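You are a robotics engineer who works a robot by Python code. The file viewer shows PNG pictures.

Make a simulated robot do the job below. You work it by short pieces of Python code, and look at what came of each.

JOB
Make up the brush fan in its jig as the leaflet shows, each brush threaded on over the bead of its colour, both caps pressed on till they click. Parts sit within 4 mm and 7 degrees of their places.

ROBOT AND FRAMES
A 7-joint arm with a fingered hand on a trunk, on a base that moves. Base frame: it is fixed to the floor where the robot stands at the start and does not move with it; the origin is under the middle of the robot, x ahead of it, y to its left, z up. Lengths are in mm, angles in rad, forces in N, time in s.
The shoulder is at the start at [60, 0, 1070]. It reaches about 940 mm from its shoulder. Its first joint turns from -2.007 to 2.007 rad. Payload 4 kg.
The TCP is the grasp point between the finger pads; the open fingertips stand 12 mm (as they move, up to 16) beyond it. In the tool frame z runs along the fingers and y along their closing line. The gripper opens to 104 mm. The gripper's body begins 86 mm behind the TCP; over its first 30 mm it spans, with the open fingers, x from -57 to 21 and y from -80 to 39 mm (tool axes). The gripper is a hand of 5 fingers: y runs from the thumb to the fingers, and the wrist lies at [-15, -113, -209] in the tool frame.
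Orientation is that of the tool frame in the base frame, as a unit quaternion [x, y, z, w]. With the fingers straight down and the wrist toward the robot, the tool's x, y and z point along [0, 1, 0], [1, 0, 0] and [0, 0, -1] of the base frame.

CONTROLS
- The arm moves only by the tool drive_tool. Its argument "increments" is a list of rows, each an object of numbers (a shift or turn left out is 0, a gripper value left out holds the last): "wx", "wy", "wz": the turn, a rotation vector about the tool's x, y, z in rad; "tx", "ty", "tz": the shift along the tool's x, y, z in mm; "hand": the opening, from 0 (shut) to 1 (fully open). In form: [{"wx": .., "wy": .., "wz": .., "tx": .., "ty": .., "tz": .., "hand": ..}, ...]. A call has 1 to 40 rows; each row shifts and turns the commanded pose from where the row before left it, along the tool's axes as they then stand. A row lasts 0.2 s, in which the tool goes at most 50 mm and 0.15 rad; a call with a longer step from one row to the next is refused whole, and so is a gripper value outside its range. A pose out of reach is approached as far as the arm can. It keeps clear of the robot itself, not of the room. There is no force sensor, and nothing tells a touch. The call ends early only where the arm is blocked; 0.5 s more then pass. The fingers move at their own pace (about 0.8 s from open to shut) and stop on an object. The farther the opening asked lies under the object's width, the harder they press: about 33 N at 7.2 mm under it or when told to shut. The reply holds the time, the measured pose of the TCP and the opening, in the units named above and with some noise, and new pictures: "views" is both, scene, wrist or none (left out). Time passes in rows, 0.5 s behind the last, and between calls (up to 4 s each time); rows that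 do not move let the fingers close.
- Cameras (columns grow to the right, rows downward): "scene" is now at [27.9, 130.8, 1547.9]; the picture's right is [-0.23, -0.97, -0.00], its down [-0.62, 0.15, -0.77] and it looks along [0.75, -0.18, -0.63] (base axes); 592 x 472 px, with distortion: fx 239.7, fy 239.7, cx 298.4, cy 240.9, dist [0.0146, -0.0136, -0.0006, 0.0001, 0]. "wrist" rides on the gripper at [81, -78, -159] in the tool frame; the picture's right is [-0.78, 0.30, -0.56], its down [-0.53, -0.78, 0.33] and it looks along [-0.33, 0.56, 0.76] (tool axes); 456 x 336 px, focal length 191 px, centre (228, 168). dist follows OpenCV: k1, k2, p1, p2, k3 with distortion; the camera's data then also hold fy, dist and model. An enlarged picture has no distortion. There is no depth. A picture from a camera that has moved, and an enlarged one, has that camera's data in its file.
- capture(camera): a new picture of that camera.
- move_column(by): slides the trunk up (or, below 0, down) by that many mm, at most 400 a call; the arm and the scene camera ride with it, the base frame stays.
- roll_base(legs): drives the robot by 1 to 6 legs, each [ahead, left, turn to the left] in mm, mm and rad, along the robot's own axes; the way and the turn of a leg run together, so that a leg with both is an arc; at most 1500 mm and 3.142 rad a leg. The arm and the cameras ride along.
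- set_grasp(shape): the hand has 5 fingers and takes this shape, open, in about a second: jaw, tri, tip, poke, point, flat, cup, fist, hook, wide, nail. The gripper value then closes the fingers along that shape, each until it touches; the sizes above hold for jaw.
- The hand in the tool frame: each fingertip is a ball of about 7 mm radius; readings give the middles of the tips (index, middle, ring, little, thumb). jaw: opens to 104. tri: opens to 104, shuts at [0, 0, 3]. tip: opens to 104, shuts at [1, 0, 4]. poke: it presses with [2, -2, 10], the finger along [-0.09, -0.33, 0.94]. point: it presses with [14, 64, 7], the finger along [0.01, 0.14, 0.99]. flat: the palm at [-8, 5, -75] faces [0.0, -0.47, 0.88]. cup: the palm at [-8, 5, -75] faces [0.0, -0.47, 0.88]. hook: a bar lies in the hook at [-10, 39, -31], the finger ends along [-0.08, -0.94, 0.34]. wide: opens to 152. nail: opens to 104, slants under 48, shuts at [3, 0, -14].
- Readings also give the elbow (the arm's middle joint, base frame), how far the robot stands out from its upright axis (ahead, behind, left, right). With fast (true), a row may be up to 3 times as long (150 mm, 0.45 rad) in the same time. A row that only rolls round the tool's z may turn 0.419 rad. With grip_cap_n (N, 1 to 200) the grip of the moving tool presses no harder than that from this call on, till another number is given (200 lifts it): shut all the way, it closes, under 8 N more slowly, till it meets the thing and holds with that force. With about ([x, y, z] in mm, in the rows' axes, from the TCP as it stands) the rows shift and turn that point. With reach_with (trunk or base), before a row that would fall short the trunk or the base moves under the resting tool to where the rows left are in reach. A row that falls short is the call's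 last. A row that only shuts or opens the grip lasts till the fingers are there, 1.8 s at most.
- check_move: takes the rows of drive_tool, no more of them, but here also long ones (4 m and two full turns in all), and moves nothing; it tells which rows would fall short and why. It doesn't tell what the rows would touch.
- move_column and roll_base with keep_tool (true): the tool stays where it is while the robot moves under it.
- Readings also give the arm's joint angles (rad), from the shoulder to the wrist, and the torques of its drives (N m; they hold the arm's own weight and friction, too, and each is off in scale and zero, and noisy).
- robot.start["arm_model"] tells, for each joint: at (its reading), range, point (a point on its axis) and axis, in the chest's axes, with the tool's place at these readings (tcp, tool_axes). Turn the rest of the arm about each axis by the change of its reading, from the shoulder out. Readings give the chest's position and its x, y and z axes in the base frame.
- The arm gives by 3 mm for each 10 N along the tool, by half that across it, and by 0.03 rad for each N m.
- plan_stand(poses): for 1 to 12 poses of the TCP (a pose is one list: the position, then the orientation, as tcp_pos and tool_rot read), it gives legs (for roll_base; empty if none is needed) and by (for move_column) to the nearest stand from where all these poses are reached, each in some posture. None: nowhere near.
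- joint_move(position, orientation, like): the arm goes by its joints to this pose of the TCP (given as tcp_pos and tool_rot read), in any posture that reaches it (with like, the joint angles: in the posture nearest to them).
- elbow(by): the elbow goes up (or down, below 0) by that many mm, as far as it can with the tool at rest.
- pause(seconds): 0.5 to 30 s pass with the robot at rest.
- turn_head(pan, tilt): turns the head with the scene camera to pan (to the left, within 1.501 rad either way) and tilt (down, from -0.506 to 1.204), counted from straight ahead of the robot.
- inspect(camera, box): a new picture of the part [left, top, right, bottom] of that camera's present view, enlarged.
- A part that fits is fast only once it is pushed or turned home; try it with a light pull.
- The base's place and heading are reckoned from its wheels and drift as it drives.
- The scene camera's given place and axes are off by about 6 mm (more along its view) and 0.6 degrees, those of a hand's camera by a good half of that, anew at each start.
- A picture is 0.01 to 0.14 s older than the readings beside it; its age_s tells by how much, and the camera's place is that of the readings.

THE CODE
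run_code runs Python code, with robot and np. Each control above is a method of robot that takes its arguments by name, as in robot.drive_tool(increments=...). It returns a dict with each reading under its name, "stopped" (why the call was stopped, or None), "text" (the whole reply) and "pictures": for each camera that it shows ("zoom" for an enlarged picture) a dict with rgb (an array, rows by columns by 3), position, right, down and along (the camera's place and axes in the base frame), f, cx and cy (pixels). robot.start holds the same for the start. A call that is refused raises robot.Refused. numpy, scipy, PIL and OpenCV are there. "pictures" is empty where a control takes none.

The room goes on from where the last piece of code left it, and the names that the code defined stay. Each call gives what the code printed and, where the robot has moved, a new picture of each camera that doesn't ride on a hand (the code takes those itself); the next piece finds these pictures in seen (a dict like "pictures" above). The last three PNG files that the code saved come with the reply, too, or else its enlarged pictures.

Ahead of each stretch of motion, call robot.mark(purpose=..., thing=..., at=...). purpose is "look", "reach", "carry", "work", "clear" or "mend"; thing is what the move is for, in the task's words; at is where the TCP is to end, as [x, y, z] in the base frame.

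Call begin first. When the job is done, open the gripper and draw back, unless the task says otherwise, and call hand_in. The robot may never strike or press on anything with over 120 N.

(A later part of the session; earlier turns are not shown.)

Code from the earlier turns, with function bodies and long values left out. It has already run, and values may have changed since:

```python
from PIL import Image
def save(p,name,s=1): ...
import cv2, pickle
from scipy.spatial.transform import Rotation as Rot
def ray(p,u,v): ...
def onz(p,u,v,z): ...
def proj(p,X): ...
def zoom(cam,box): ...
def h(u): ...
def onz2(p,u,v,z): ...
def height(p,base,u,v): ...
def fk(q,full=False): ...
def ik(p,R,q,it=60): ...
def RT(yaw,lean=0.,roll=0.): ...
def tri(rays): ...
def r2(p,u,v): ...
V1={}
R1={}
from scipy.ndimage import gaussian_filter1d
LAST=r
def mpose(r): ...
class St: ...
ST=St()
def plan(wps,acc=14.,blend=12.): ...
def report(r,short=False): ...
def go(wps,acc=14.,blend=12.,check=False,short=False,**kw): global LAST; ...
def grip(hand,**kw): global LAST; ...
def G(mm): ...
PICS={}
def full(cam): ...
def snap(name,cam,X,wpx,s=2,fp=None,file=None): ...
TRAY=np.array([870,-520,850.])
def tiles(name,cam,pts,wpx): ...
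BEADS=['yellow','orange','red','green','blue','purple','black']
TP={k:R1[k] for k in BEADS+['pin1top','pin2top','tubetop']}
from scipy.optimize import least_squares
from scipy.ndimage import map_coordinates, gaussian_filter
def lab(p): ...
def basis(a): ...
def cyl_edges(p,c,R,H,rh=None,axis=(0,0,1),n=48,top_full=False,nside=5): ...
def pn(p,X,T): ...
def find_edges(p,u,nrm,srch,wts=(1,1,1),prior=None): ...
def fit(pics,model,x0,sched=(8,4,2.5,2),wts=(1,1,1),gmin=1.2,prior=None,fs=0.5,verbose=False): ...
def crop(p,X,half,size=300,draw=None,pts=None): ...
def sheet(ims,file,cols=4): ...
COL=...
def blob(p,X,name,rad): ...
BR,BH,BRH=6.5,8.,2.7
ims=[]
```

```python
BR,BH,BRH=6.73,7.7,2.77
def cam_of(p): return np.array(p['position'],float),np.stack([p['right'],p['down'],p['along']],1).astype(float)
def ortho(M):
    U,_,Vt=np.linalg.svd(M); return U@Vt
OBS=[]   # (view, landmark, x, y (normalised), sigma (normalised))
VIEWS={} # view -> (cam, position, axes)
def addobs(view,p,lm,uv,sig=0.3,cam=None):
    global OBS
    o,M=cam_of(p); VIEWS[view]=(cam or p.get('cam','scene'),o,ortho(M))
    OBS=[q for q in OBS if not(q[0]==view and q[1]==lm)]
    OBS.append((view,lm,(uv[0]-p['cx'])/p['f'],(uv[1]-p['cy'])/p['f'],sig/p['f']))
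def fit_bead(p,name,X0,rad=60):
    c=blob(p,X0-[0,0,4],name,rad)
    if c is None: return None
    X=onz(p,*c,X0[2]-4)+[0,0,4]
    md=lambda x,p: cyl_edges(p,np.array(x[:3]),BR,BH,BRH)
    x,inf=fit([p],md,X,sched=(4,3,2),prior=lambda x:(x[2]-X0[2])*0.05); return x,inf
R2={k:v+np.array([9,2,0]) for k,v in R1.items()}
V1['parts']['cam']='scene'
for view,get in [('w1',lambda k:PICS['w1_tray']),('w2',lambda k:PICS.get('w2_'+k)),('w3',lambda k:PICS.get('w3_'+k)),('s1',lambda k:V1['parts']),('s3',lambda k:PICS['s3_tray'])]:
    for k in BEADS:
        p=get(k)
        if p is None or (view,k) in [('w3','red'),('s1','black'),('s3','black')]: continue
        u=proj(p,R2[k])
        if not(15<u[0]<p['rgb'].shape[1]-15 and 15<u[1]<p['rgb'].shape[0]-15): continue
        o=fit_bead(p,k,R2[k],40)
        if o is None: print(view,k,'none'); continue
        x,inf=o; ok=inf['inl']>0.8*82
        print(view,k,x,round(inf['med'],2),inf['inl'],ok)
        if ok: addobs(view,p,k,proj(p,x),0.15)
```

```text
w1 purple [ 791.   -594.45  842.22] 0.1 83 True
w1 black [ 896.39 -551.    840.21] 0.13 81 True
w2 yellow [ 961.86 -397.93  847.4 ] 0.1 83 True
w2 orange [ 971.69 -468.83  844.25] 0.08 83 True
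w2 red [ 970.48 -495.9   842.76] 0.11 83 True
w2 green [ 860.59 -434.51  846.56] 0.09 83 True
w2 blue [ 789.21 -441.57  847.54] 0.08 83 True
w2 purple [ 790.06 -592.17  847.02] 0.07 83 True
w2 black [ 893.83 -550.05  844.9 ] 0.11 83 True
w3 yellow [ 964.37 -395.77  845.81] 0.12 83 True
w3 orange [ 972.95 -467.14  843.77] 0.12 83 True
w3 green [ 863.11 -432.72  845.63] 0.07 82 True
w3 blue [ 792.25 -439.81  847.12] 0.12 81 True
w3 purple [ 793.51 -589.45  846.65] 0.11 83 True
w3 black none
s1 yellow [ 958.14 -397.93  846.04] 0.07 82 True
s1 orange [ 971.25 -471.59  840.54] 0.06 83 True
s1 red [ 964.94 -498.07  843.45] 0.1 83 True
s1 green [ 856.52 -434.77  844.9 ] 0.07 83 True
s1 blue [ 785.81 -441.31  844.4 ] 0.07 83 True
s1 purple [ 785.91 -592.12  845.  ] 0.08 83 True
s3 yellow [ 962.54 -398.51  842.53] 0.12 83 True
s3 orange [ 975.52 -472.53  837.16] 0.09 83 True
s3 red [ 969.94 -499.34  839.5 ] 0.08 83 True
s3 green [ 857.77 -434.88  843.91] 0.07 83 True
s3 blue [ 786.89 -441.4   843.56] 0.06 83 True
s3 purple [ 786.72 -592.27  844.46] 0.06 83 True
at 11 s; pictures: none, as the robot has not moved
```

```python
CAL={'wrist':np.zeros(6),'scene':np.zeros(6)}; LM={}; VD={}
def apply(o,M,d,e=None):
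    o2=o+M@d[:3]; M2=M@Rot.from_rotvec(d[3:]*1e-3).as_matrix()
    if e is not None:
        Re=Rot.from_rotvec(e[3:]*1e-3).as_matrix(); c=o+M[:,2]*(190 if True else 0); o2=c+Re@(o2-c)+e[:3]; M2=Re@M2
    return o2,M2
def bundle(st=0.3,sr=1.5,same=(),extra=None,verbose=True):
    global CAL,LM,VD
    lms=sorted({q[1] for q in OBS}); vs=sorted({q[0] for q in OBS})
    for l in lms:
        if l not in LM:
            rs=[]
            for q in OBS:
                if q[1]==l:
                    c,o,M=VIEWS[q[0]]; o,M=apply(o,M,CAL[c]); d=M@[q[2],q[3],1]; rs.append((o,d/np.linalg.norm(d)))
            LM[l]=tri(rs)[0] if len(rs)>1 else None
    lms=[l for l in lms if LM[l] is not None and sum(q[1]==l for q in OBS)>1]
    for l in list(LM):
        if LM[l] is None: del LM[l]
    ob=[q for q in OBS if q[1] in lms]; li=np.array([lms.index(q[1]) for q in ob]); vi=np.array([vs.index(q[0]) for q in ob]); xy=np.array([q[2:4] for q in ob]); sg=np.array([q[4] for q in ob])
    x0=np.r_[CAL['wrist'],CAL['scene'],np.concatenate([VD.get(v,np.zeros(6)) for v in vs]),np.concatenate([LM[l] for l in lms])]
    nv=len(vs)
    def res(x):
        cw,cs=x[:6],x[6:12]; E=x[12:12+6*nv].reshape(-1,6); L=x[12+6*nv:].reshape(-1,3)
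        OM=[apply(VIEWS[v][1],VIEWS[v][2],cw if VIEWS[v][0]=='wrist' else cs,E[i]) for i,v in enumerate(vs)]
        O=np.array([a for a,b in OM]); Ms=np.array([b for a,b in OM])
        c=np.einsum('nij,ni->nj',Ms[vi],L[li]-O[vi]); r=((c[:,:2]/c[:,2:]-xy)/sg[:,None]).ravel()
        pr=[cw/[2,2,3,4,4,4],cs/[4,4,7,7,7,7],(E/([st]*3+[sr]*3)).ravel()]
        for grp,s in same:
            zz=np.array([L[lms.index(g)][2] for g in grp if g in lms]); pr.append((zz-zz.mean())/s)
        if extra: pr.append(extra({l:L[i] for i,l in enumerate(lms)}))
        return np.concatenate([r]+pr)
    s=least_squares(res,x0,loss='soft_l1',f_scale=2.5); x=s.x; sd=np.sqrt(np.diag(np.linalg.inv(s.jac.T@s.jac)))
    CAL={'wrist':x[:6],'scene':x[6:12]}; VD={v:x[12+6*i:18+6*i] for i,v in enumerate(vs)}
    for i,l in enumerate(lms): LM[l]=x[12+6*nv+3*i:15+6*nv+3*i]
    r=res(x)[:2*len(ob)].reshape(-1,2)
    if verbose:
        print('wrist',CAL['wrist'],'+-',sd[:6]); print('scene',CAL['scene'],'+-',sd[6:12]); print('rms',np.sqrt((r**2).mean()))
        for v in vs: print('  ',v,VD[v])
        for i,l in enumerate(lms): print('  ',l,LM[l],'+-',sd[12+6*nv+3*i:15+6*nv+3*i])
        for q,rr in zip(ob,r):
            if np.abs(rr).max()>3: print('  outlier',q[:2],rr)
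bundle(same=[(BEADS,0.05)])
ims=[crop(PICS['w3_pin1top'],[852,-492,917],45),crop(PICS['w3_pin2top'],[810,-518,917],45),crop(PICS['w2_pin1top'],[850,-493,917],45),crop(PICS['w2_pin2top'],[808,-519,917],45)]
sheet(ims,'a.png')
```

```text
wrist [-0.75  0.79  2.03  1.06  3.09 -1.15] +- [1.85 1.79 2.83 1.91 2.23 2.  ]
scene [-2.7  -6.3  -8.41 -3.87 -5.31 -1.39] +- [1.87 2.28 2.57 1.99 2.27 2.36]
rms 0.20141784548452213
   s1 [ 0.03  0.02  0.03 -0.01  0.12  0.18]
   s3 [-0.02 -0.    0.    0.01  0.21 -0.03]
   w1 [-0.06 -0.03  0.01  0.35 -0.91  0.39]
   w2 [ 0.18  0.06 -0.12 -0.95  0.53  1.  ]
   w3 [-0.13 -0.05  0.08  0.11 -0.28 -1.34]
   black [ 902.37 -550.14  835.57] +- [2.86 2.19 2.97]
   blue [ 796.9  -438.79  835.57] +- [2.47 1.92 2.97]
   green [ 869.35 -431.8   835.57] +- [2.65 2.01 2.97]
   orange [ 980.88 -467.39  835.57] +- [3.03 2.21 2.97]
   purple [ 797.96 -593.22  835.58] +- [2.64 2.12 2.97]
   red [ 978.08 -495.33  835.57] +- [3.04 2.24 2.97]
   yellow [ 973.98 -393.73  835.58] +- [2.94 2.15 2.97]
at 11 s; pictures: a.png
```

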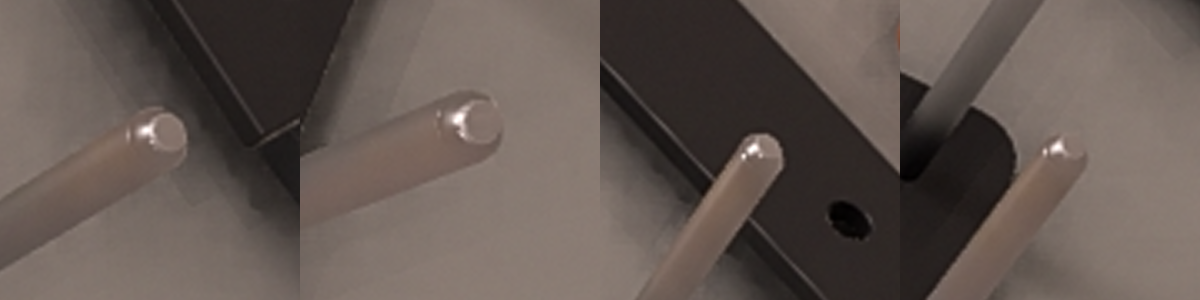

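```python
def cal(p,view=None,cam=None):
    cam=cam or p.get('cam','scene'); o,M=cam_of(p); o,M=apply(o,ortho(M),CAL[cam],VD.get(view))
    lab(p); q=dict(p); q.update(position=o,right=M[:,0],down=M[:,1],along=M[:,2]); return q
PR,PTR,PCH=2.4,1.3,2.0
def pin_edges(p,top,L0=3,L1=45,R=None,rt=None,ch=None,n=16,tip=True,axis=(0,0,1)):
    R=R or PR; rt=rt or PTR; ch=ch or PCH
    e1,e2,a=basis(axis); d=np.array(p['position'])-top; ph=np.arctan2(d@e2,d@e1); X=[];T=[]
    for s in (1,-1):
        q=top+R*(np.cos(ph+s*np.pi/2)*e1+np.sin(ph+s*np.pi/2)*e2); X.append(q-np.outer(np.linspace(L0,L1,n),a)); T.append(np.tile(a*s,(n,1)))
    if tip:
        t=np.linspace(0,2*np.pi,14,endpoint=False)+ph; X.append(top+rt*(np.outer(np.cos(t),e1)+np.outer(np.sin(t),e2))); T.append(np.outer(-np.sin(t),e1)+np.outer(np.cos(t),e2))
    return np.vstack(X),np.vstack(T)
def uncrop(p,X,half,u,v,size=300):
    c=np.atleast_2d(proj(p,X)).mean(0); s=size/(2*half); return c+(np.array([u,v])-(size/2-0.5))/s
A1=tri([ray(cal(PICS['w3_pin1top'],'w3'),*uncrop(PICS['w3_pin1top'],[852,-492,917],45,167,131)),ray(cal(PICS['w2_pin1top'],'w2'),*uncrop(PICS['w2_pin1top'],[850,-493,917],45,165,146)),r2(cal(V1['parts'],'s1'),613,370)])
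A2=tri([ray(cal(PICS['w3_pin2top'],'w3'),*uncrop(PICS['w3_pin2top'],[810,-518,917],45,179,120)),ray(cal(PICS['w2_pin2top'],'w2'),*uncrop(PICS['w2_pin2top'],[808,-519,917],45,168,145)),r2(cal(V1['parts'],'s1'),715,484)])
print(A1,A2,np.linalg.norm(A1[0]-A2[0]))
ims=[]; PINS=[]
for k,A in (('pin1top',A1),('pin2top',A2)):
    ps=[cal(PICS['w3_'+k],'w3'),cal(PICS['w2_'+k],'w2'),cal(V1['parts'],'s1')]
    md=lambda x,p: pin_edges(p,x[:3],R=x[3],rt=x[4],L1=55)
    x,inf=fit(ps,md,np.r_[A[0],2.4,1.3],sched=(2.5,2,1.5),gmin=0.6); print(x,inf['med'],inf['inl'],inf['n']); PINS.append(x[:3])
    for p in ps: ims.append(crop(p,x[:3]-[0,0,10],50,draw=md(x,p)[0]))
sheet(ims,'a.png',3)
d=PINS[0]-PINS[1]; print(np.linalg.norm(d),np.degrees(np.arctan2(d[1],d[0])))
def rrect_edges(p,c,yaw,L,Wd,rad,th,n=10,z_tilt=None):
    """outline of a flat rounded plate, c = middle of the top face; near sides use the lower edge"""
    ex=np.array([np.cos(yaw),np.sin(yaw),0]); ey=np.array([-ex[1],ex[0],0]); ez=np.array([0,0,1.])
    if z_tilt is not None:
        Rm=Rot.from_rotvec(ex*z_tilt[0]+ey*z_tilt[1]).as_matrix(); ex,ey,ez=Rm@ex,Rm@ey,Rm@ez
    X=[];T=[];N=[]
    for nx,hl,tx,ht,m in [(ex,L/2,ey,Wd/2,n//2),(-ex,L/2,-ey,Wd/2,n//2),(ey,Wd/2,-ex,L/2,n*2),(-ey,Wd/2,ex,L/2,n*2)]:
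        t=np.linspace(-1,1,m)*(ht-rad-0.7); X.append(c+nx*hl+np.outer(t,tx)); T.append(np.tile(tx,(m,1))); N.append(np.tile(nx,(m,1)))
    X,T,N=map(np.vstack,(X,T,N)); near=((np.array(p['position'])-X)*N).sum(1)>0
    return X-np.outer(near*th,ez),T
ps=[cal(PICS['w3_tray'],'w3'),cal(PICS['w2_tray'],'w2'),cal(V1['parts'],'s1'),cal(PICS['w1_tray'],'w1')]
c0=(PINS[0]+PINS[1])/2
md=lambda x,p: rrect_edges(p,x[:3],x[3],x[4],x[5],5,x[6])
xb,inf=fit(ps,md,[c0[0],c0[1],830.6,np.arctan2(d[1],d[0]),80,28,3],sched=(6,4,2.5,2)); print(xb,np.degrees(xb[3]),c0,inf['med'],inf['inl'],inf['n'])
sheet([crop(p,md(xb,p)[0],70,400,draw=md(xb,p)[0]) for p in ps],'b.png',4)
```

```text
(array([ 860.6 , -492.08,  907.67]), [0.17, 0.2, 0.3]) (array([ 817.54, -518.94,  908.34]), [0.12, 0.13, 0.05]) 50.753144902697606
[ 860.43 -492.3   908.33    2.47    1.57] 0.1432959850855805 135 138
[ 817.87 -519.11  907.99    2.54    1.57] 0.12485574465280205 135 136
50.30559627157712 32.21003312602585
[ 839.38 -505.69  831.11    0.56   78.04   27.78    3.41] 32.26324250850142 [ 839.15 -505.71  908.16] 0.22753526290483536 192 195
at 11 s; pictures: a.png, b.png
```

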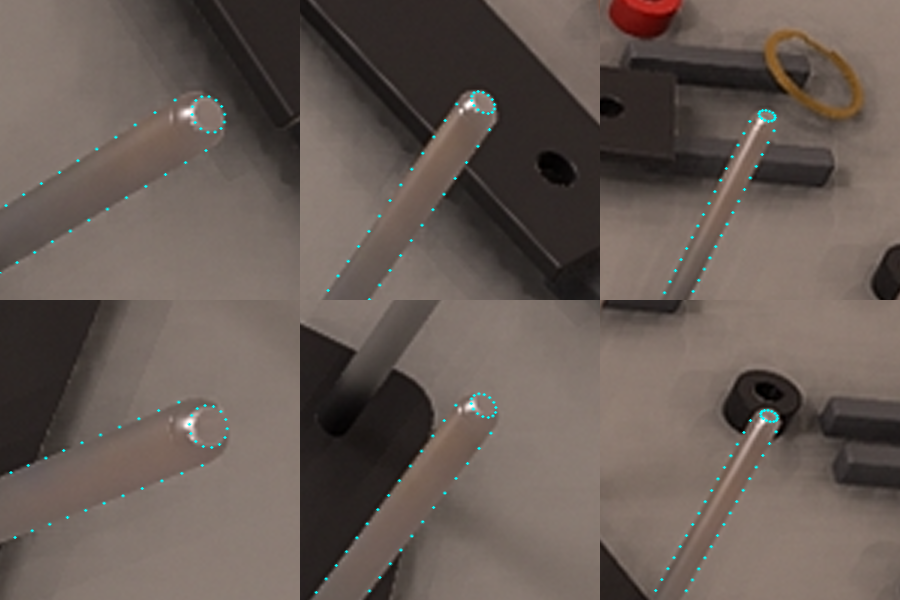

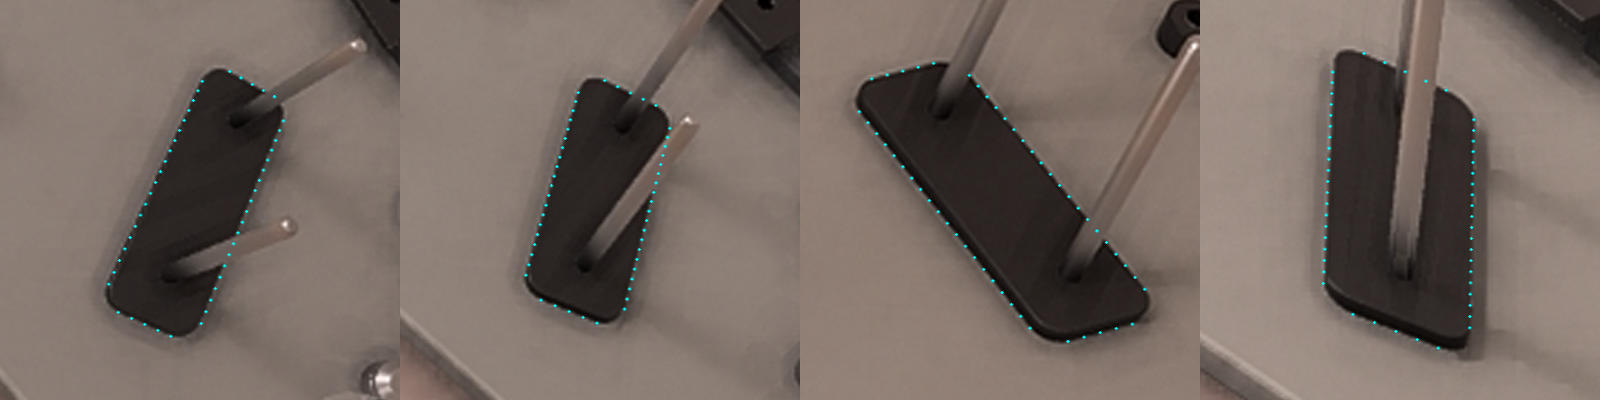

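```python
PR,PTR=2.5,1.55
for i,k in enumerate(('pin1top','pin2top')):
    for v,p in [('w3',PICS['w3_'+k]),('w2',PICS['w2_'+k]),('s1',V1['parts'])]:
        q=cal(p,v); x,inf=fit([q],lambda x,p:pin_edges(p,x,L1=25),PINS[i],sched=(2,1.5),gmin=0.6,prior=lambda x:(x-PINS[i])*0.3); addobs(v,p,k,proj(q,x),0.3)
# nominal mount of the hand camera from the readings
def mount(pics):
    ts=[];rs=[]
    for p in pics:
        tp,tR=mpose(p['read']); o,M=cam_of(p); ts.append(tR.T@(o-tp)); rs.append(tR.T@ortho(M))
    return np.array(ts),Rot.from_matrix(rs)
ts,rs=mount([PICS['w1_tray'],PICS['w2_tray'],PICS['w3_tray']]); print(ts,(rs*rs.mean().inv()).as_rotvec()*1000)
tp,tR=mpose(LAST); ft=np.array(LAST['fingertips']); 
def sph_edges(p,c,R,n=32):
    d=np.array(p['position'])-c; e1,e2,a=basis(d); t=np.linspace(0,2*np.pi,n,endpoint=False)
    return c+R*(np.outer(np.cos(t),e1)+np.outer(np.sin(t),e2)),np.outer(-np.sin(t),e1)+np.outer(np.cos(t),e2)
ims=[]
for j in (0,4):
    c=tp+tR@ft[j]
    a=cal(snap('w3_f%d'%j,'wrist',c,76),'w3'); b=cal(snap('s3_f%d'%j,'scene',c,60),'s3')
    ims+=[crop(a,c,100,450,draw=sph_edges(a,c,7)[0]),crop(b,c,60,450,draw=sph_edges(b,c,7)[0])]
sheet(ims,'a.png',2)
```

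```text
[[  80.27  -77.97 -158.58]
 [  79.7   -78.25 -158.92]
 [  79.07  -77.51 -157.05]] [[ 0.5  -0.83 -2.64]
 [-1.91  0.07  2.4 ]
 [ 1.42  0.76  0.25]]
at 11 s; pictures: a.png
```

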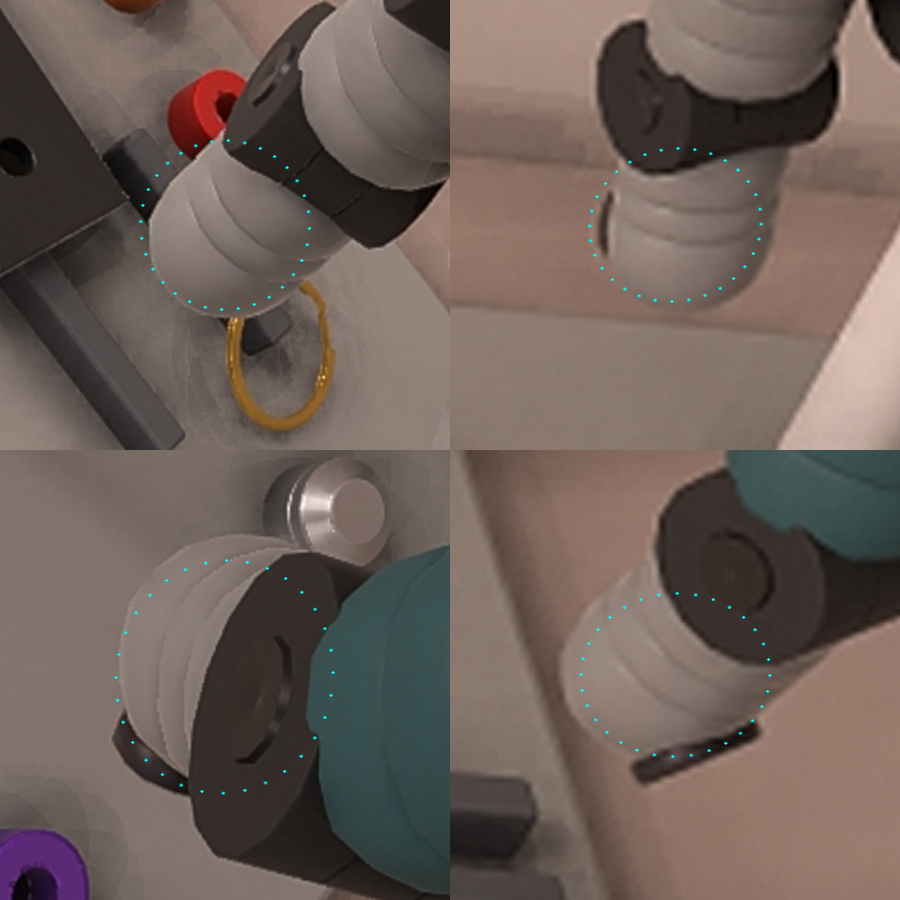

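```python
for st_,sr_ in ((0.01,0.03),(0.1,0.5),(0.5,2)):
    print('---',st_,sr_); bundle(st_,sr_,same=[(BEADS,0.05),(['pin1top','pin2top'],0.05)])
for p in [PICS['w1_tray'],PICS['w2_tray'],PICS['w3_tray']]:
    o,M=cam_of(p); cp,cR=p['cmd']; print(cR.T@(o-cp),Rot.from_matrix(cR.T@ortho(M)).as_rotvec()*1000)
```

```text
--- 0.01 0.03
wrist [-0.38  8.69  0.73 -3.94  4.84  5.5 ] +- [1.32 2.07 2.41 0.96 1.78 1.09]
scene [ -2.75  -3.66 -10.98  -4.65   0.28   4.78] +- [1.17 2.31 2.1  1.14 1.45 1.19]
rms 1.1889665908532585
   s1 [ 0.    0.    0.    0.01 -0.02  0.02]
   s3 [-0.   -0.   -0.   -0.01  0.02 -0.02]
   w1 [ 0.   -0.    0.    0.   -0.01 -0.  ]
   w2 [-0.    0.   -0.   -0.01  0.01  0.02]
   w3 [ 0.   -0.    0.    0.   -0.   -0.02]
   black [ 898.37 -558.87  832.76] +- [1.58 2.05 2.67]
   blue [ 793.67 -446.18  832.79] +- [1.46 1.84 2.67]
   green [ 866.42 -439.74  832.79] +- [1.46 1.95 2.67]
   orange [ 977.98 -476.38  832.76] +- [1.5  2.13 2.67]
   pin1top [ 856.96 -500.45  905.9 ] +- [1.64 1.93 2.65]
   pin2top [ 813.84 -526.97  905.9 ] +- [1.66 1.87 2.65]
   purple [ 793.51 -601.2   832.78] +- [1.65 1.91 2.67]
   red [ 974.98 -504.49  832.76] +- [1.52 2.14 2.67]
   yellow [ 971.68 -402.4   832.79] +- [1.43 2.08 2.67]
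  outlier ('w2', 'yellow') [-3.46  0.23]
  outlier ('w2', 'purple') [ 4.54 -1.67]
--- 0.1 0.5
wrist [-0.14  1.63  2.56  1.1   3.5  -0.82] +- [1.74 1.78 2.78 1.47 1.79 1.57]
scene [-2.47 -5.88 -9.76 -3.67 -5.59 -1.27] +- [1.57 2.1  2.31 1.45 1.79 1.85]
rms 0.4423360149305371
   s1 [ 0.01  0.    0.01  0.02 -0.05  0.1 ]
   s3 [-0.01 -0.   -0.   -0.01  0.09 -0.09]
   w1 [ 0.   -0.01  0.01  0.13 -0.43  0.03]
   w2 [-0.01  0.02 -0.07 -0.74  0.42  0.94]
   w3 [ 0.01 -0.01  0.05  0.4  -0.04 -0.98]
   black [ 903.53 -551.3   834.36] +- [2.5  2.1  2.89]
   blue [ 797.82 -439.61  834.37] +- [2.18 1.83 2.89]
   green [ 870.49 -432.6   834.38] +- [2.32 1.92 2.89]
   orange [ 982.36 -468.31  834.37] +- [2.6  2.12 2.89]
   pin1top [ 861.26 -493.31  907.6 ] +- [2.36 1.97 2.85]
   pin2top [ 818.38 -520.12  907.6 ] +- [2.3  1.95 2.85]
   purple [ 798.84 -594.45  834.39] +- [2.35 2.02 2.89]
   red [ 979.55 -496.33  834.37] +- [2.61 2.14 2.89]
   yellow [ 975.47 -394.43  834.38] +- [2.52 2.03 2.89]
--- 0.5 2
wrist [-0.85  0.99  1.73  1.28  2.21 -0.7 ] +- [1.89 1.83 2.86 2.07 2.21 2.18]
scene [-2.03 -6.42 -8.33 -3.98 -5.76 -0.96] +- [1.96 2.32 2.75 2.19 2.49 2.57]
rms 0.27555460787876906
   s1 [0.05 0.02 0.09 0.05 0.29 0.25]
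   s3 [-0.02  0.02 -0.    0.    0.33  0.04]
   w1 [-0.07 -0.08  0.01  0.15 -0.91  0.42]
   w2 [ 0.23  0.21 -0.35 -1.5  -0.04  0.99]
   w3 [-0.18 -0.17  0.25  0.76  0.19 -1.25]
   black [ 901.4  -549.87  836.12] +- [3.06 2.26 3.06]
   blue [ 796.15 -438.72  836.12] +- [2.65 2.   3.06]
   green [ 868.49 -431.72  836.12] +- [2.85 2.09 3.06]
   orange [ 979.78 -467.27  836.12] +- [3.26 2.3  3.06]
   pin1top [ 859.36 -492.25  909.06] +- [2.83 2.12 2.97]
   pin2top [ 816.68 -518.95  909.06] +- [2.73 2.09 2.97]
   purple [ 797.15 -592.92  836.13] +- [2.79 2.19 3.06]
   red [ 977.   -495.15  836.12] +- [3.27 2.32 3.06]
   yellow [ 972.96 -393.71  836.13] +- [3.18 2.25 3.06]
[  80.35  -77.43 -158.8 ] [-671.56  670.35 2507.45]
[  81.01  -76.83 -158.9 ] [-664.79  671.06 2511.89]
[  82.2   -75.17 -158.8 ] [-671.62  668.62 2506.31]
at 11 s; pictures: none, as the robot has not moved
```

```python
bundle(0.3,1.3,same=[(BEADS,0.05),(['pin1top','pin2top'],0.05)],verbose=False)
MO=np.array([80.5,-77.8,-158.8]); MR=Rot.from_rotvec(np.array([-669.3,670.0,2508.5])/1000).as_matrix()   # nominal mount, first guess
def tool_from_cam(p):
    o,M=cam_of(p); R=ortho(M)@MR.T; return o-R@MO,R
cb=(LM['pin1top']+LM['pin2top'])/2; d=LM['pin1top']-LM['pin2top']; yb=np.degrees(np.arctan2(d[1],d[0])); print(cb,yb)
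tp,tR=tool_from_cam(PICS['w3_tray']); off=tp-ST.p; print('off',off)
tgt=np.array([cb[0],cb[1],cb[2]-7])-off
go([dict(p=tgt+[0,0,35],R=RT(yb),hand=G(74),v=25),dict(p=tgt,v=12)],blend=6)
tiles('w4','wrist',{k:LM[k] for k in LM},76)
snap('w4_g','wrist',cb-[0,0,20],130,file='a.png'); snap('s4_g','scene',cb-[0,0,10],70,file='b.png')
```

```text
[ 838.85 -505.71  908.45] 32.04231689414286
off [1.59 2.52 0.16]
t 14.5 tcp [ 836.7 -505.9  902.1] err [-0.56  2.33  0.82] rot err(mrad) [4. 3. 1.] gap 74.9 stopped None
   tips [-0.2, 44.6, 4.3] [0.5, -46.8, 3.4] q [0.483, 0.951, 0.382, 1.155, 0.286, 0.654, -1.066] chest [125.8, -424.0, 1069.8]
at 14 s; pictures: scene, a.png, b.png
```

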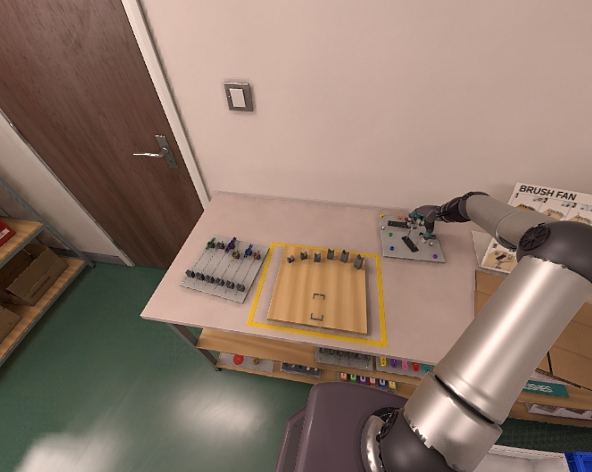

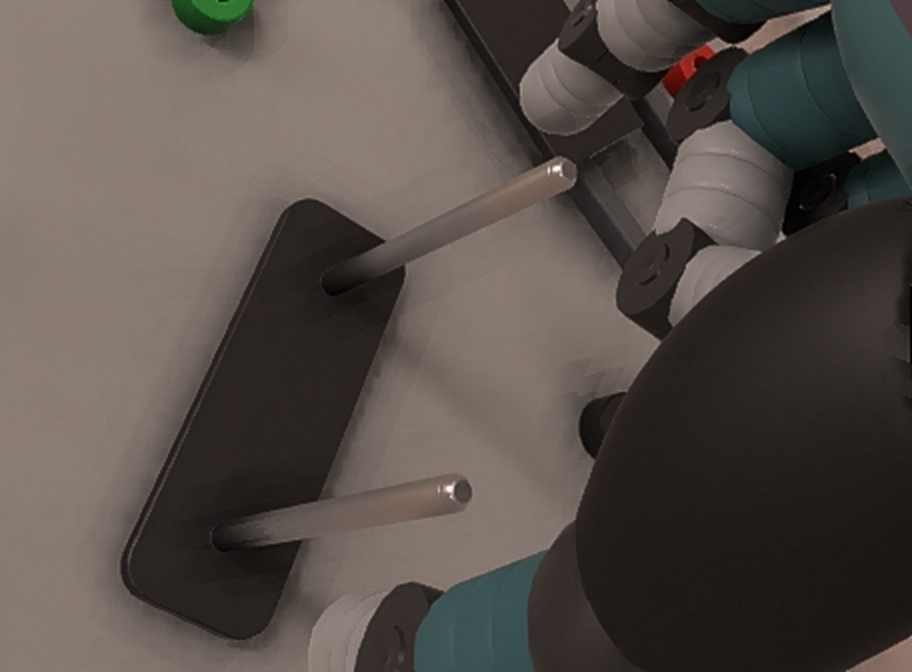

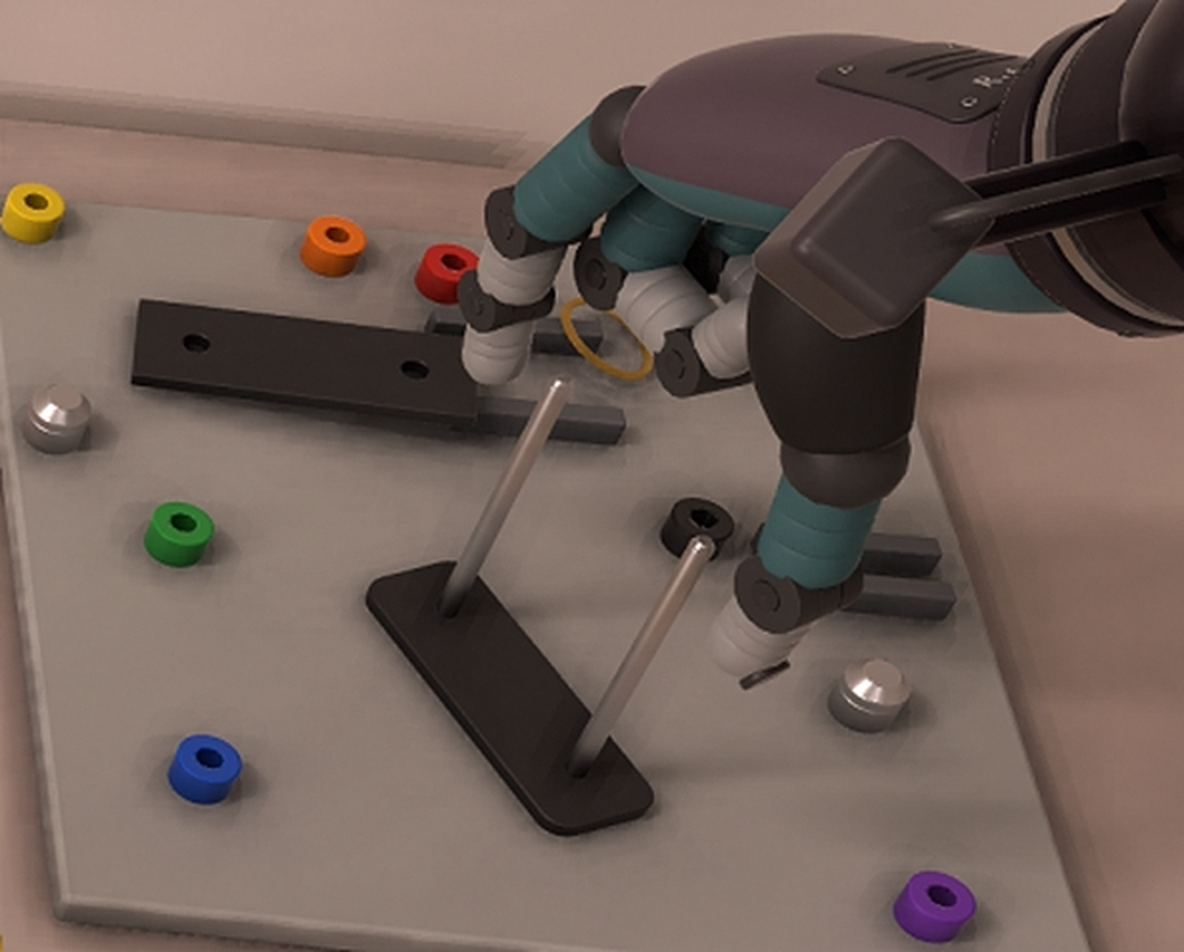

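```python
BR,BH,BRH=6.95,7.95,2.86
def obs_bead(view,p,k,X0=None,sig=0.15,minl=0.85,sched=(5,3,2)):
    X0=LM[k] if X0 is None else X0; q=cal(p,view); u=proj(q,X0)
    if not(20<u[0]<p['rgb'].shape[1]-20 and 20<u[1]<p['rgb'].shape[0]-20): return
    if k!='black':
        c=blob(q,X0-[0,0,4],k,45)
        if c is None: return
        X1=onz(q,*c,X0[2]-4)+[0,0,4]
    else: X1=X0
    x,inf=fit([q],lambda x,p: cyl_edges(p,x,BR,BH,BRH),X1,sched=sched,prior=lambda x:(x[2]-X0[2])*1.0)
    if inf['inl']>minl*82: addobs(view,p,k,proj(q,x),sig); return x
def obs_pin(view,p,k,sig=0.3,sched=(6,3,2,1.5)):
    q=cal(p,view); x,inf=fit([q],lambda x,p:pin_edges(p,x,L1=25),LM[k],sched=sched,gmin=0.6,prior=lambda x:(x-LM[k])*0.2); addobs(view,p,k,proj(q,x),sig); return x,inf['med'],inf['inl'],inf['n']
for k in BEADS:
    if 'w4_'+k in PICS: print('w4',k,obs_bead('w4',PICS['w4_'+k],k))
    print('s4',k,obs_bead('s4',PICS['s4_g'],k))
for k in ('pin1top','pin2top'): print(obs_pin('w4',PICS['w4_'+k],k))
SAME=[(BEADS,0.05),(['pin1top','pin2top'],0.05)]
bundle(0.3,1.3,same=SAME)
def tipfit(pics,c0,R0,down_only=True):
    def md(x,p):
        X,T=sph_edges(p,x[:3],x[3] if len(x)>3 else R0,48); k=p['_keep']; return X[k],T[k]
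    for p in pics:
        X,T=sph_edges(p,c0,R0,48); dirn=(X-c0)/R0; ax=p['_ax']; dn=np.array(p['position'])-c0; dn/=np.linalg.norm(dn); a2=ax-dn*(ax@dn); a2/=np.linalg.norm(a2); p['_keep']=dirn@a2>-0.05
    x,inf=fit(pics,md,np.r_[c0,R0],sched=(10,6,3,2),gmin=0.7); return x,inf,md
tp,tR=tool_from_cam(PICS['w4_g']); ft=np.array(LAST['fingertips']); ims=[]; TIPS={}
for j,ax in ((0,[0,-0.2,1]),(4,[0,0.4,1])):
    c=tp+tR@ft[j]
    a=cal(snap('w4_f%d'%j,'wrist',c,76),'w4'); b=cal(snap('s4_f%d'%j,'scene',c,60),'s4'); a['_ax']=b['_ax']=tR@np.array(ax)
    x,inf,md=tipfit([a,b],c,7.); print(j,x,tR.T@(x[:3]-tp),inf['med'],inf['inl'],inf['n']); TIPS[j]=x[:3]
    ims+=[crop(a,c,100,400,draw=md(x,a)[0]),crop(b,c,60,400,draw=md(x,b)[0])]
sheet(ims,'a.png',4)
print('pins in tool',tR.T@(LM['pin1top']-tp),tR.T@(LM['pin2top']-tp),'tp',tp,tp-ST.p)
```

```text
w4 yellow [ 971.21 -393.54  835.48]
s4 yellow None
w4 orange None
s4 orange [ 980.9  -467.57  835.21]
w4 red None
s4 red None
w4 green [ 866.49 -431.79  835.51]
s4 green [ 869.21 -431.96  835.29]
w4 blue [ 793.65 -439.01  836.33]
s4 blue [ 796.71 -438.98  835.26]
w4 purple [ 794.98 -593.53  836.16]
s4 purple [ 797.85 -593.51  835.23]
w4 black None
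s4 black [ 902.27 -550.35  835.29]
(array([ 857.44, -492.35,  912.22]), 0.09451739834956317, 42, 42)
(array([ 817.91, -519.31,  908.62]), 0.10880054885264832, 15, 15)
wrist [-3.74  0.6  -1.47 -1.79  0.82 -1.59] +- [2.18 1.77 2.64 1.8  1.87 1.93]
scene [-3.83 -6.57 -4.65 -7.48 -2.78 -0.7 ] +- [1.89 2.29 2.57 1.62 1.99 2.12]
rms 4.420758502341822
   s1 [ 0.05  0.13  0.04 -0.27  0.21  0.1 ]
   s3 [-0.09 -0.04 -0.    0.03  0.19 -0.19]
   s4 [ 0.05 -0.07 -0.01  0.15 -0.06  0.13]
   w1 [ 0.08  0.06  0.13  1.1  -1.71  0.73]
   w2 [ 0.14 -0.01 -0.03 -0.94  1.66  1.47]
   w3 [-1.23  0.    0.29 -0.18  3.17 -1.59]
   w4 [ 0.48 -0.08 -0.46 -0.51 -7.12 -0.69]
   black [ 893.18 -548.34  839.34] +- [2.59 2.15 2.81]
   blue [ 789.04 -438.04  839.35] +- [2.26 1.91 2.81]
   green [ 860.55 -431.23  839.33] +- [2.41 1.98 2.81]
   orange [ 970.37 -466.53  839.34] +- [2.71 2.17 2.81]
   pin1top [ 853.1  -490.84  910.88] +- [2.44 2.04 2.8 ]
   pin2top [ 811.13 -517.34  910.86] +- [2.38 2.03 2.8 ]
   purple [ 790.14 -590.9   839.33] +- [2.42 2.09 2.81]
   red [ 967.67 -494.18  839.34] +- [2.72 2.19 2.81]
   yellow [ 963.66 -393.77  839.35] +- [2.64 2.09 2.81]
  outlier ('w3', 'green') [-1.46  3.23]
  outlier ('w3', 'blue') [-1.92  4.35]
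  outlier ('w3', 'pin1top') [ 4.54 -2.79]
  outlier ('w3', 'pin2top') [ 8.45 -7.12]
  outlier ('w4', 'green') [ 1.11 -4.17]
  outlier ('w4', 'blue') [ 1.23 -9.18]
  outlier ('w4', 'purple') [3.95 0.66]
  outlier ('w4', 'pin1top') [-22.86   8.29]
  outlier ('w4', 'pin2top') [-20.86  16.86]
0 [ 867.56 -480.87  900.58    6.77] [ 3.95 40.4   1.88] 0.33308910747854736 45 49
4 [ 796.32 -531.58  898.68    8.04] [ -0.99 -46.91   3.86] 0.30608660423403955 27 32
pins in tool [ 3.2  22.84 -8.41] [  3.16 -26.8   -8.34] tp [ 835.48 -505.73  902.5 ] [-1.78  2.49  1.21]
at 14 s; pictures: a.png
```

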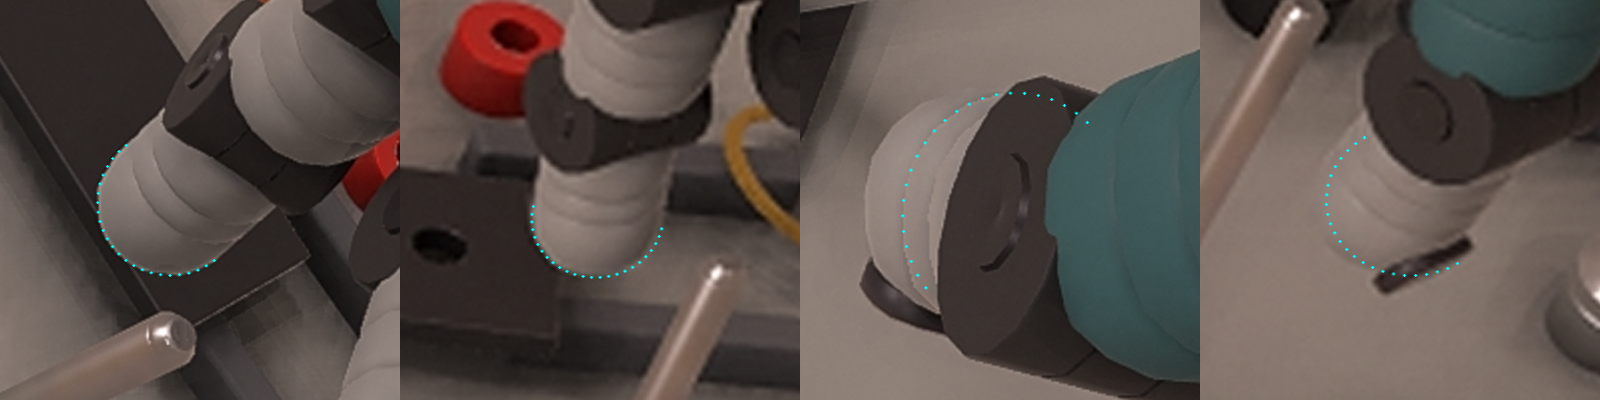

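```python
OBS=[q for q in OBS if not(q[0]=='w4' and q[1].startswith('pin'))]
bundle(0.6,3.5,same=SAME,verbose=False)
for k in ('pin1top','pin2top'): print(obs_pin('w4',PICS['w4_'+k],k,sched=(3,2,1.5)))
bundle(0.6,3.5,same=SAME)
def tool_true(view):
    c,o,M=VIEWS[view]; o,M=apply(o,M,np.zeros(6),VD[view]); R=M@MR.T; return o-R@MO,R
tp,tR=tool_true('w4'); ims=[]
for j,ax in ((0,[0,-0.2,1]),(4,[0,0.5,1])):
    c=tp+tR@ft[j]
    a=cal(PICS['w4_f%d'%j],'w4'); b=cal(PICS['s4_f%d'%j],'s4'); a['_ax']=b['_ax']=tR@np.array(ax)
    x,inf,md=tipfit([a,b],c,7.); print(j,x,tR.T@(x[:3]-tp),inf['med'],inf['inl'],inf['n']); TIPS[j]=x[:3]
    ims+=[crop(a,c,100,400,draw=md(x,a)[0]),crop(b,c,60,400,draw=md(x,b)[0])]
sheet(ims,'a.png',4)
print('pins in tool',tR.T@(LM['pin1top']-tp),tR.T@(LM['pin2top']-tp),'tp',tp,tp-ST.p,Rot.from_matrix(tR@ST.R.T).as_rotvec()*1000)
for v,nm in (('w1','w1_tray'),('w2','w2_tray'),('w3','w3_tray'),('w4','w4_g')):
    a,b=tool_true(v); cp,cR=PICS[nm]['cmd']; c,d=tool_from_cam(PICS[nm]); print(v,a-cp,Rot.from_matrix(b@cR.T).as_rotvec()*1000,'| cam',c-cp,Rot.from_matrix(d@cR.T).as_rotvec()*1000)
```

```text
(array([ 856.81, -492.32,  909.37]), 0.09013260846421184, 48, 49)
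(array([ 815.37, -519.68,  907.51]), 0.0837619139931178, 49, 49)
wrist [-1.28  1.3   0.7   0.44  0.46 -0.65] +- [1.88 1.87 2.71 2.25 2.17 2.4 ]
scene [-1.44 -6.81 -6.64 -5.56 -4.86 -0.66] +- [1.92 2.26 2.67 2.4  2.68 2.8 ]
rms 0.34927538503166267
   s1 [-0.01  0.06  0.08 -0.08  0.78  0.32]
   s3 [-0.11  0.   -0.01 -0.05  0.79  0.12]
   s4 [ 0.19 -0.01  0.05  0.16  0.68  0.32]
   w1 [ 0.13 -0.02  0.07 -0.07 -1.17  1.03]
   w2 [-0.08  0.2  -0.39 -1.85  0.38  1.5 ]
   w3 [-1.39 -0.18  0.33  0.25  1.13 -1.11]
   w4 [ 1.15 -0.04 -0.14  1.08 -1.52 -0.79]
   black [ 897.19 -549.64  837.96] +- [2.82 2.22 2.85]
   blue [ 792.6  -439.05  837.96] +- [2.46 1.96 2.84]
   green [ 864.48 -432.12  837.95] +- [2.63 2.06 2.85]
   orange [ 974.9  -467.47  837.96] +- [2.98 2.26 2.85]
   pin1top [ 855.79 -492.24  910.28] +- [2.63 2.09 2.77]
   pin2top [ 813.49 -518.89  910.28] +- [2.55 2.06 2.77]
   purple [ 793.66 -592.49  837.96] +- [2.6  2.14 2.85]
   red [ 972.14 -495.21  837.96] +- [2.99 2.28 2.85]
   yellow [ 968.12 -394.36  837.97] +- [2.91 2.2  2.85]
0 [ 872.31 -482.21  898.91    6.8 ] [ 0.94 42.73  3.44] 0.2596951670224348 47 49
4 [ 797.21 -530.5   900.19    8.35] [  0.03 -46.55   2.07] 0.3171273821636325 30 35
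pins in tool [ 1.23 23.42 -7.95] [  1.2  -26.58  -8.  ] tp [ 836.63 -505.75  902.31] [-0.63  2.47  1.02] [-0.09 -1.19  2.08]
w1 [ 0.66 -0.46  0.23] [-1.75 -1.91  1.13] | cam [ 0.49 -0.41  0.19] [-1.69 -0.74  0.09]
w2 [ 0.42  1.42 -0.59] [2.13 1.85 0.12] | cam [ 0.46  1.28 -0.25] [ 3.98  1.47 -1.39]
w3 [0.15 2.36 0.51] [-2.19  0.32  0.01] | cam [1.59 2.52 0.16] [-2.45 -0.81  1.12]
w4 [-0.63  2.47  1.02] [-0.09 -1.19  2.08] | cam [-1.78  2.49  1.21] [-1.18  0.33  2.87]
at 14 s; pictures: a.png
```

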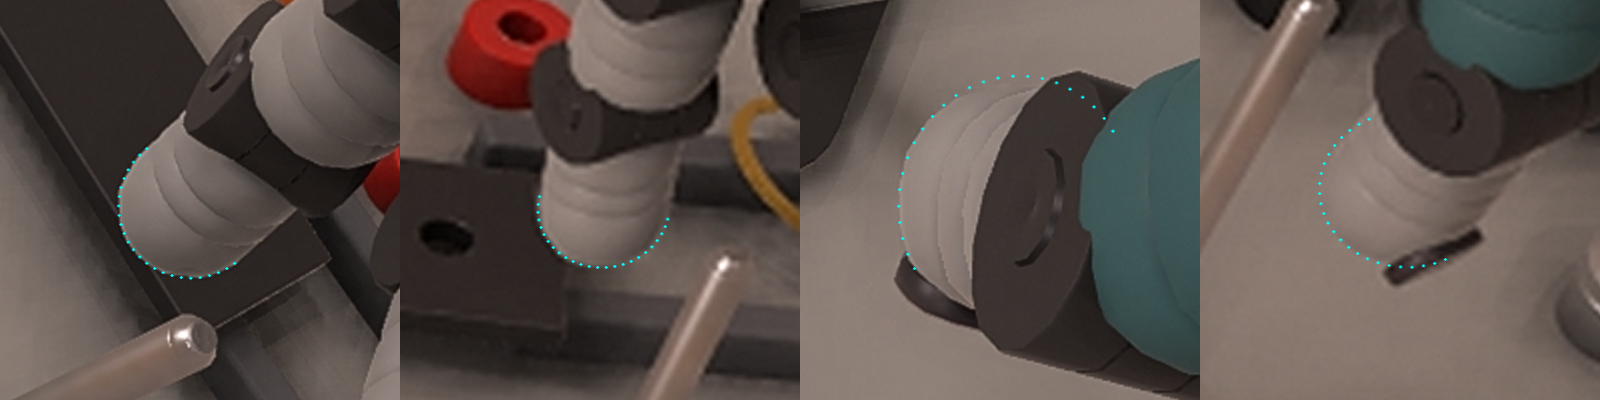

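```python
grip(0,grip_cap_n=7)
tiles('w5','wrist',{k:LM[k] for k in LM},76)
snap('w5_g','wrist',cb-[0,0,25],150,file='a.png'); snap('s5_g','scene',cb-[0,0,10],70,file='b.png')
```

```text
t 16.4 tcp [ 836.7 -505.9  901.9] err [-0.56  2.33  0.62] rot err(mrad) [2. 3. 1.] gap 48.8 stopped None
   tips [0.1, 28.7, 4.1] [0.4, -35.5, 4.0] q [0.485, 0.953, 0.382, 1.155, 0.286, 0.656, -1.068] chest [125.8, -424.0, 1069.8]
at 16 s; pictures: scene, a.png, b.png
```

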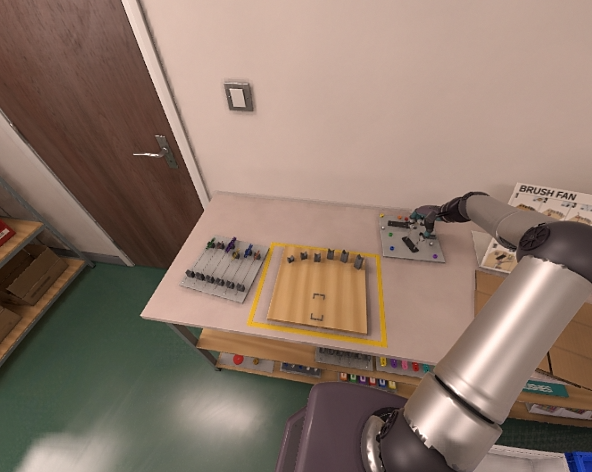

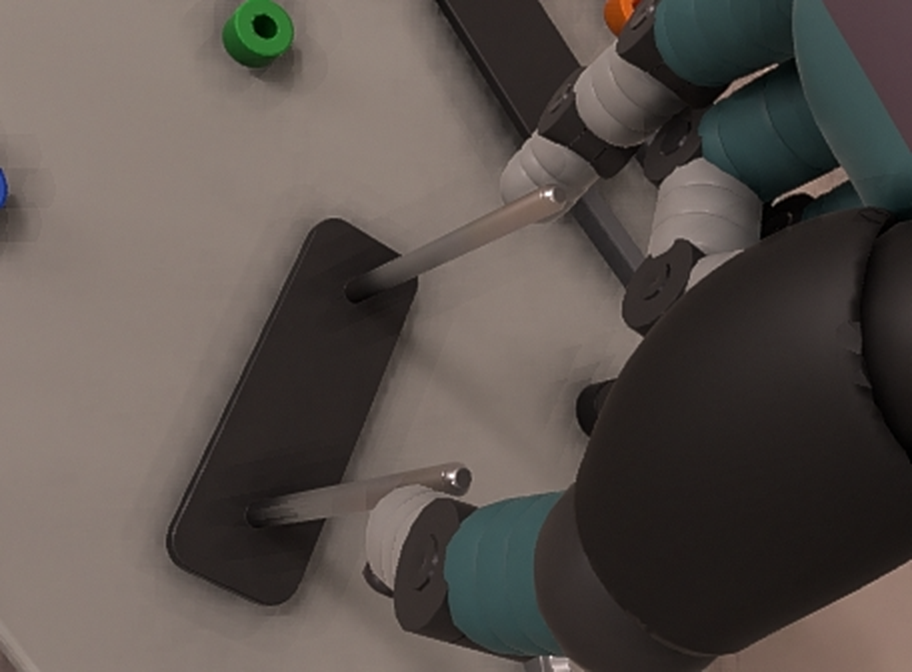

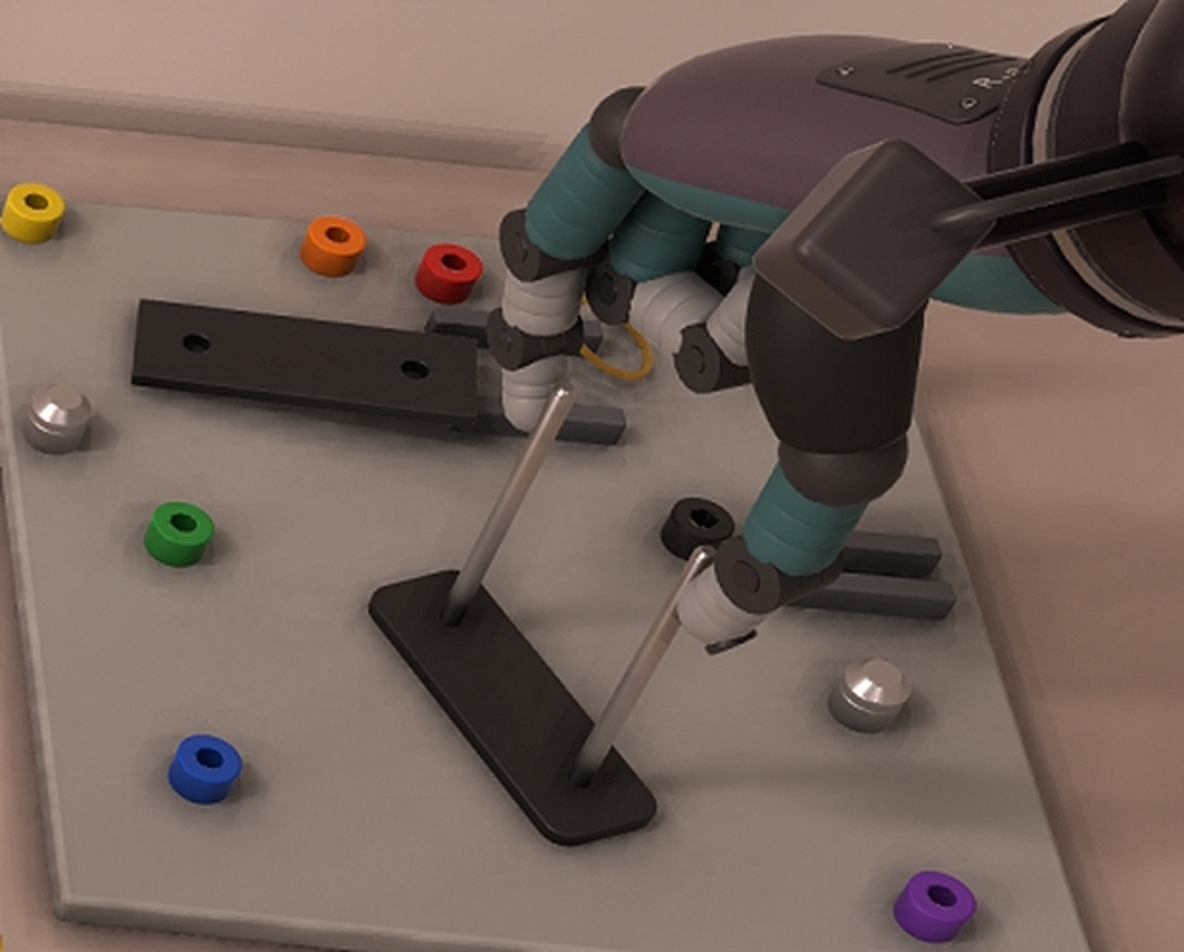

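```python
ZJ=838.5
q=cal(V1['jignear'],'s1')
NC={k:onz2(q,*uv,ZJ+3) for k,uv in dict(n1=(509,321),n2=(636,338),n3=(473,606),n4=(610,625)).items()}
nest=np.mean(list(NC.values()),0); dn=(NC['n1']+NC['n2']-NC['n3']-NC['n4'])/2; yn=np.degrees(np.arctan2(dn[1],dn[0])); print(NC,nest,yn,np.linalg.norm(dn),np.linalg.norm(NC['n1']-NC['n2']))
robot.mark(purpose='carry',thing='base with two pins',at=[round(nest[0]),round(nest[1]),910])
go(dict(p=ST.p+[0,0,30],v=10),acc=6)
tiles('w6','wrist',{k:LM[k] for k in LM},76)
snap('w6_g','wrist',cb+[0,0,5],150,file='a.png'); snap('s6_g','scene',cb+[0,0,10],70,file='b.png')
```

```text
{'n1': array([ 525.23, -194.6 ,  841.5 ]), 'n2': array([ 529.39, -231.44,  841.5 ]), 'n3': array([ 438.76, -204.2 ,  841.5 ]), 'n4': array([ 443.17, -241.06,  841.5 ])} [ 484.14 -217.83  841.5 ] 6.35072688422473 86.88022698508692 37.06752593500571
t 19.0 tcp [ 836.5 -504.8  931. ] err [-0.76  3.43 -0.28] rot err(mrad) [2. 3. 1.] gap 48.8 stopped None
   tips [0.1, 28.7, 4.1] [0.4, -35.5, 4.0] q [0.48, 0.908, 0.377, 1.141, 0.281, 0.707, -1.037] chest [125.7, -424.0, 1069.8]
at 19 s; pictures: scene, a.png, b.png
```

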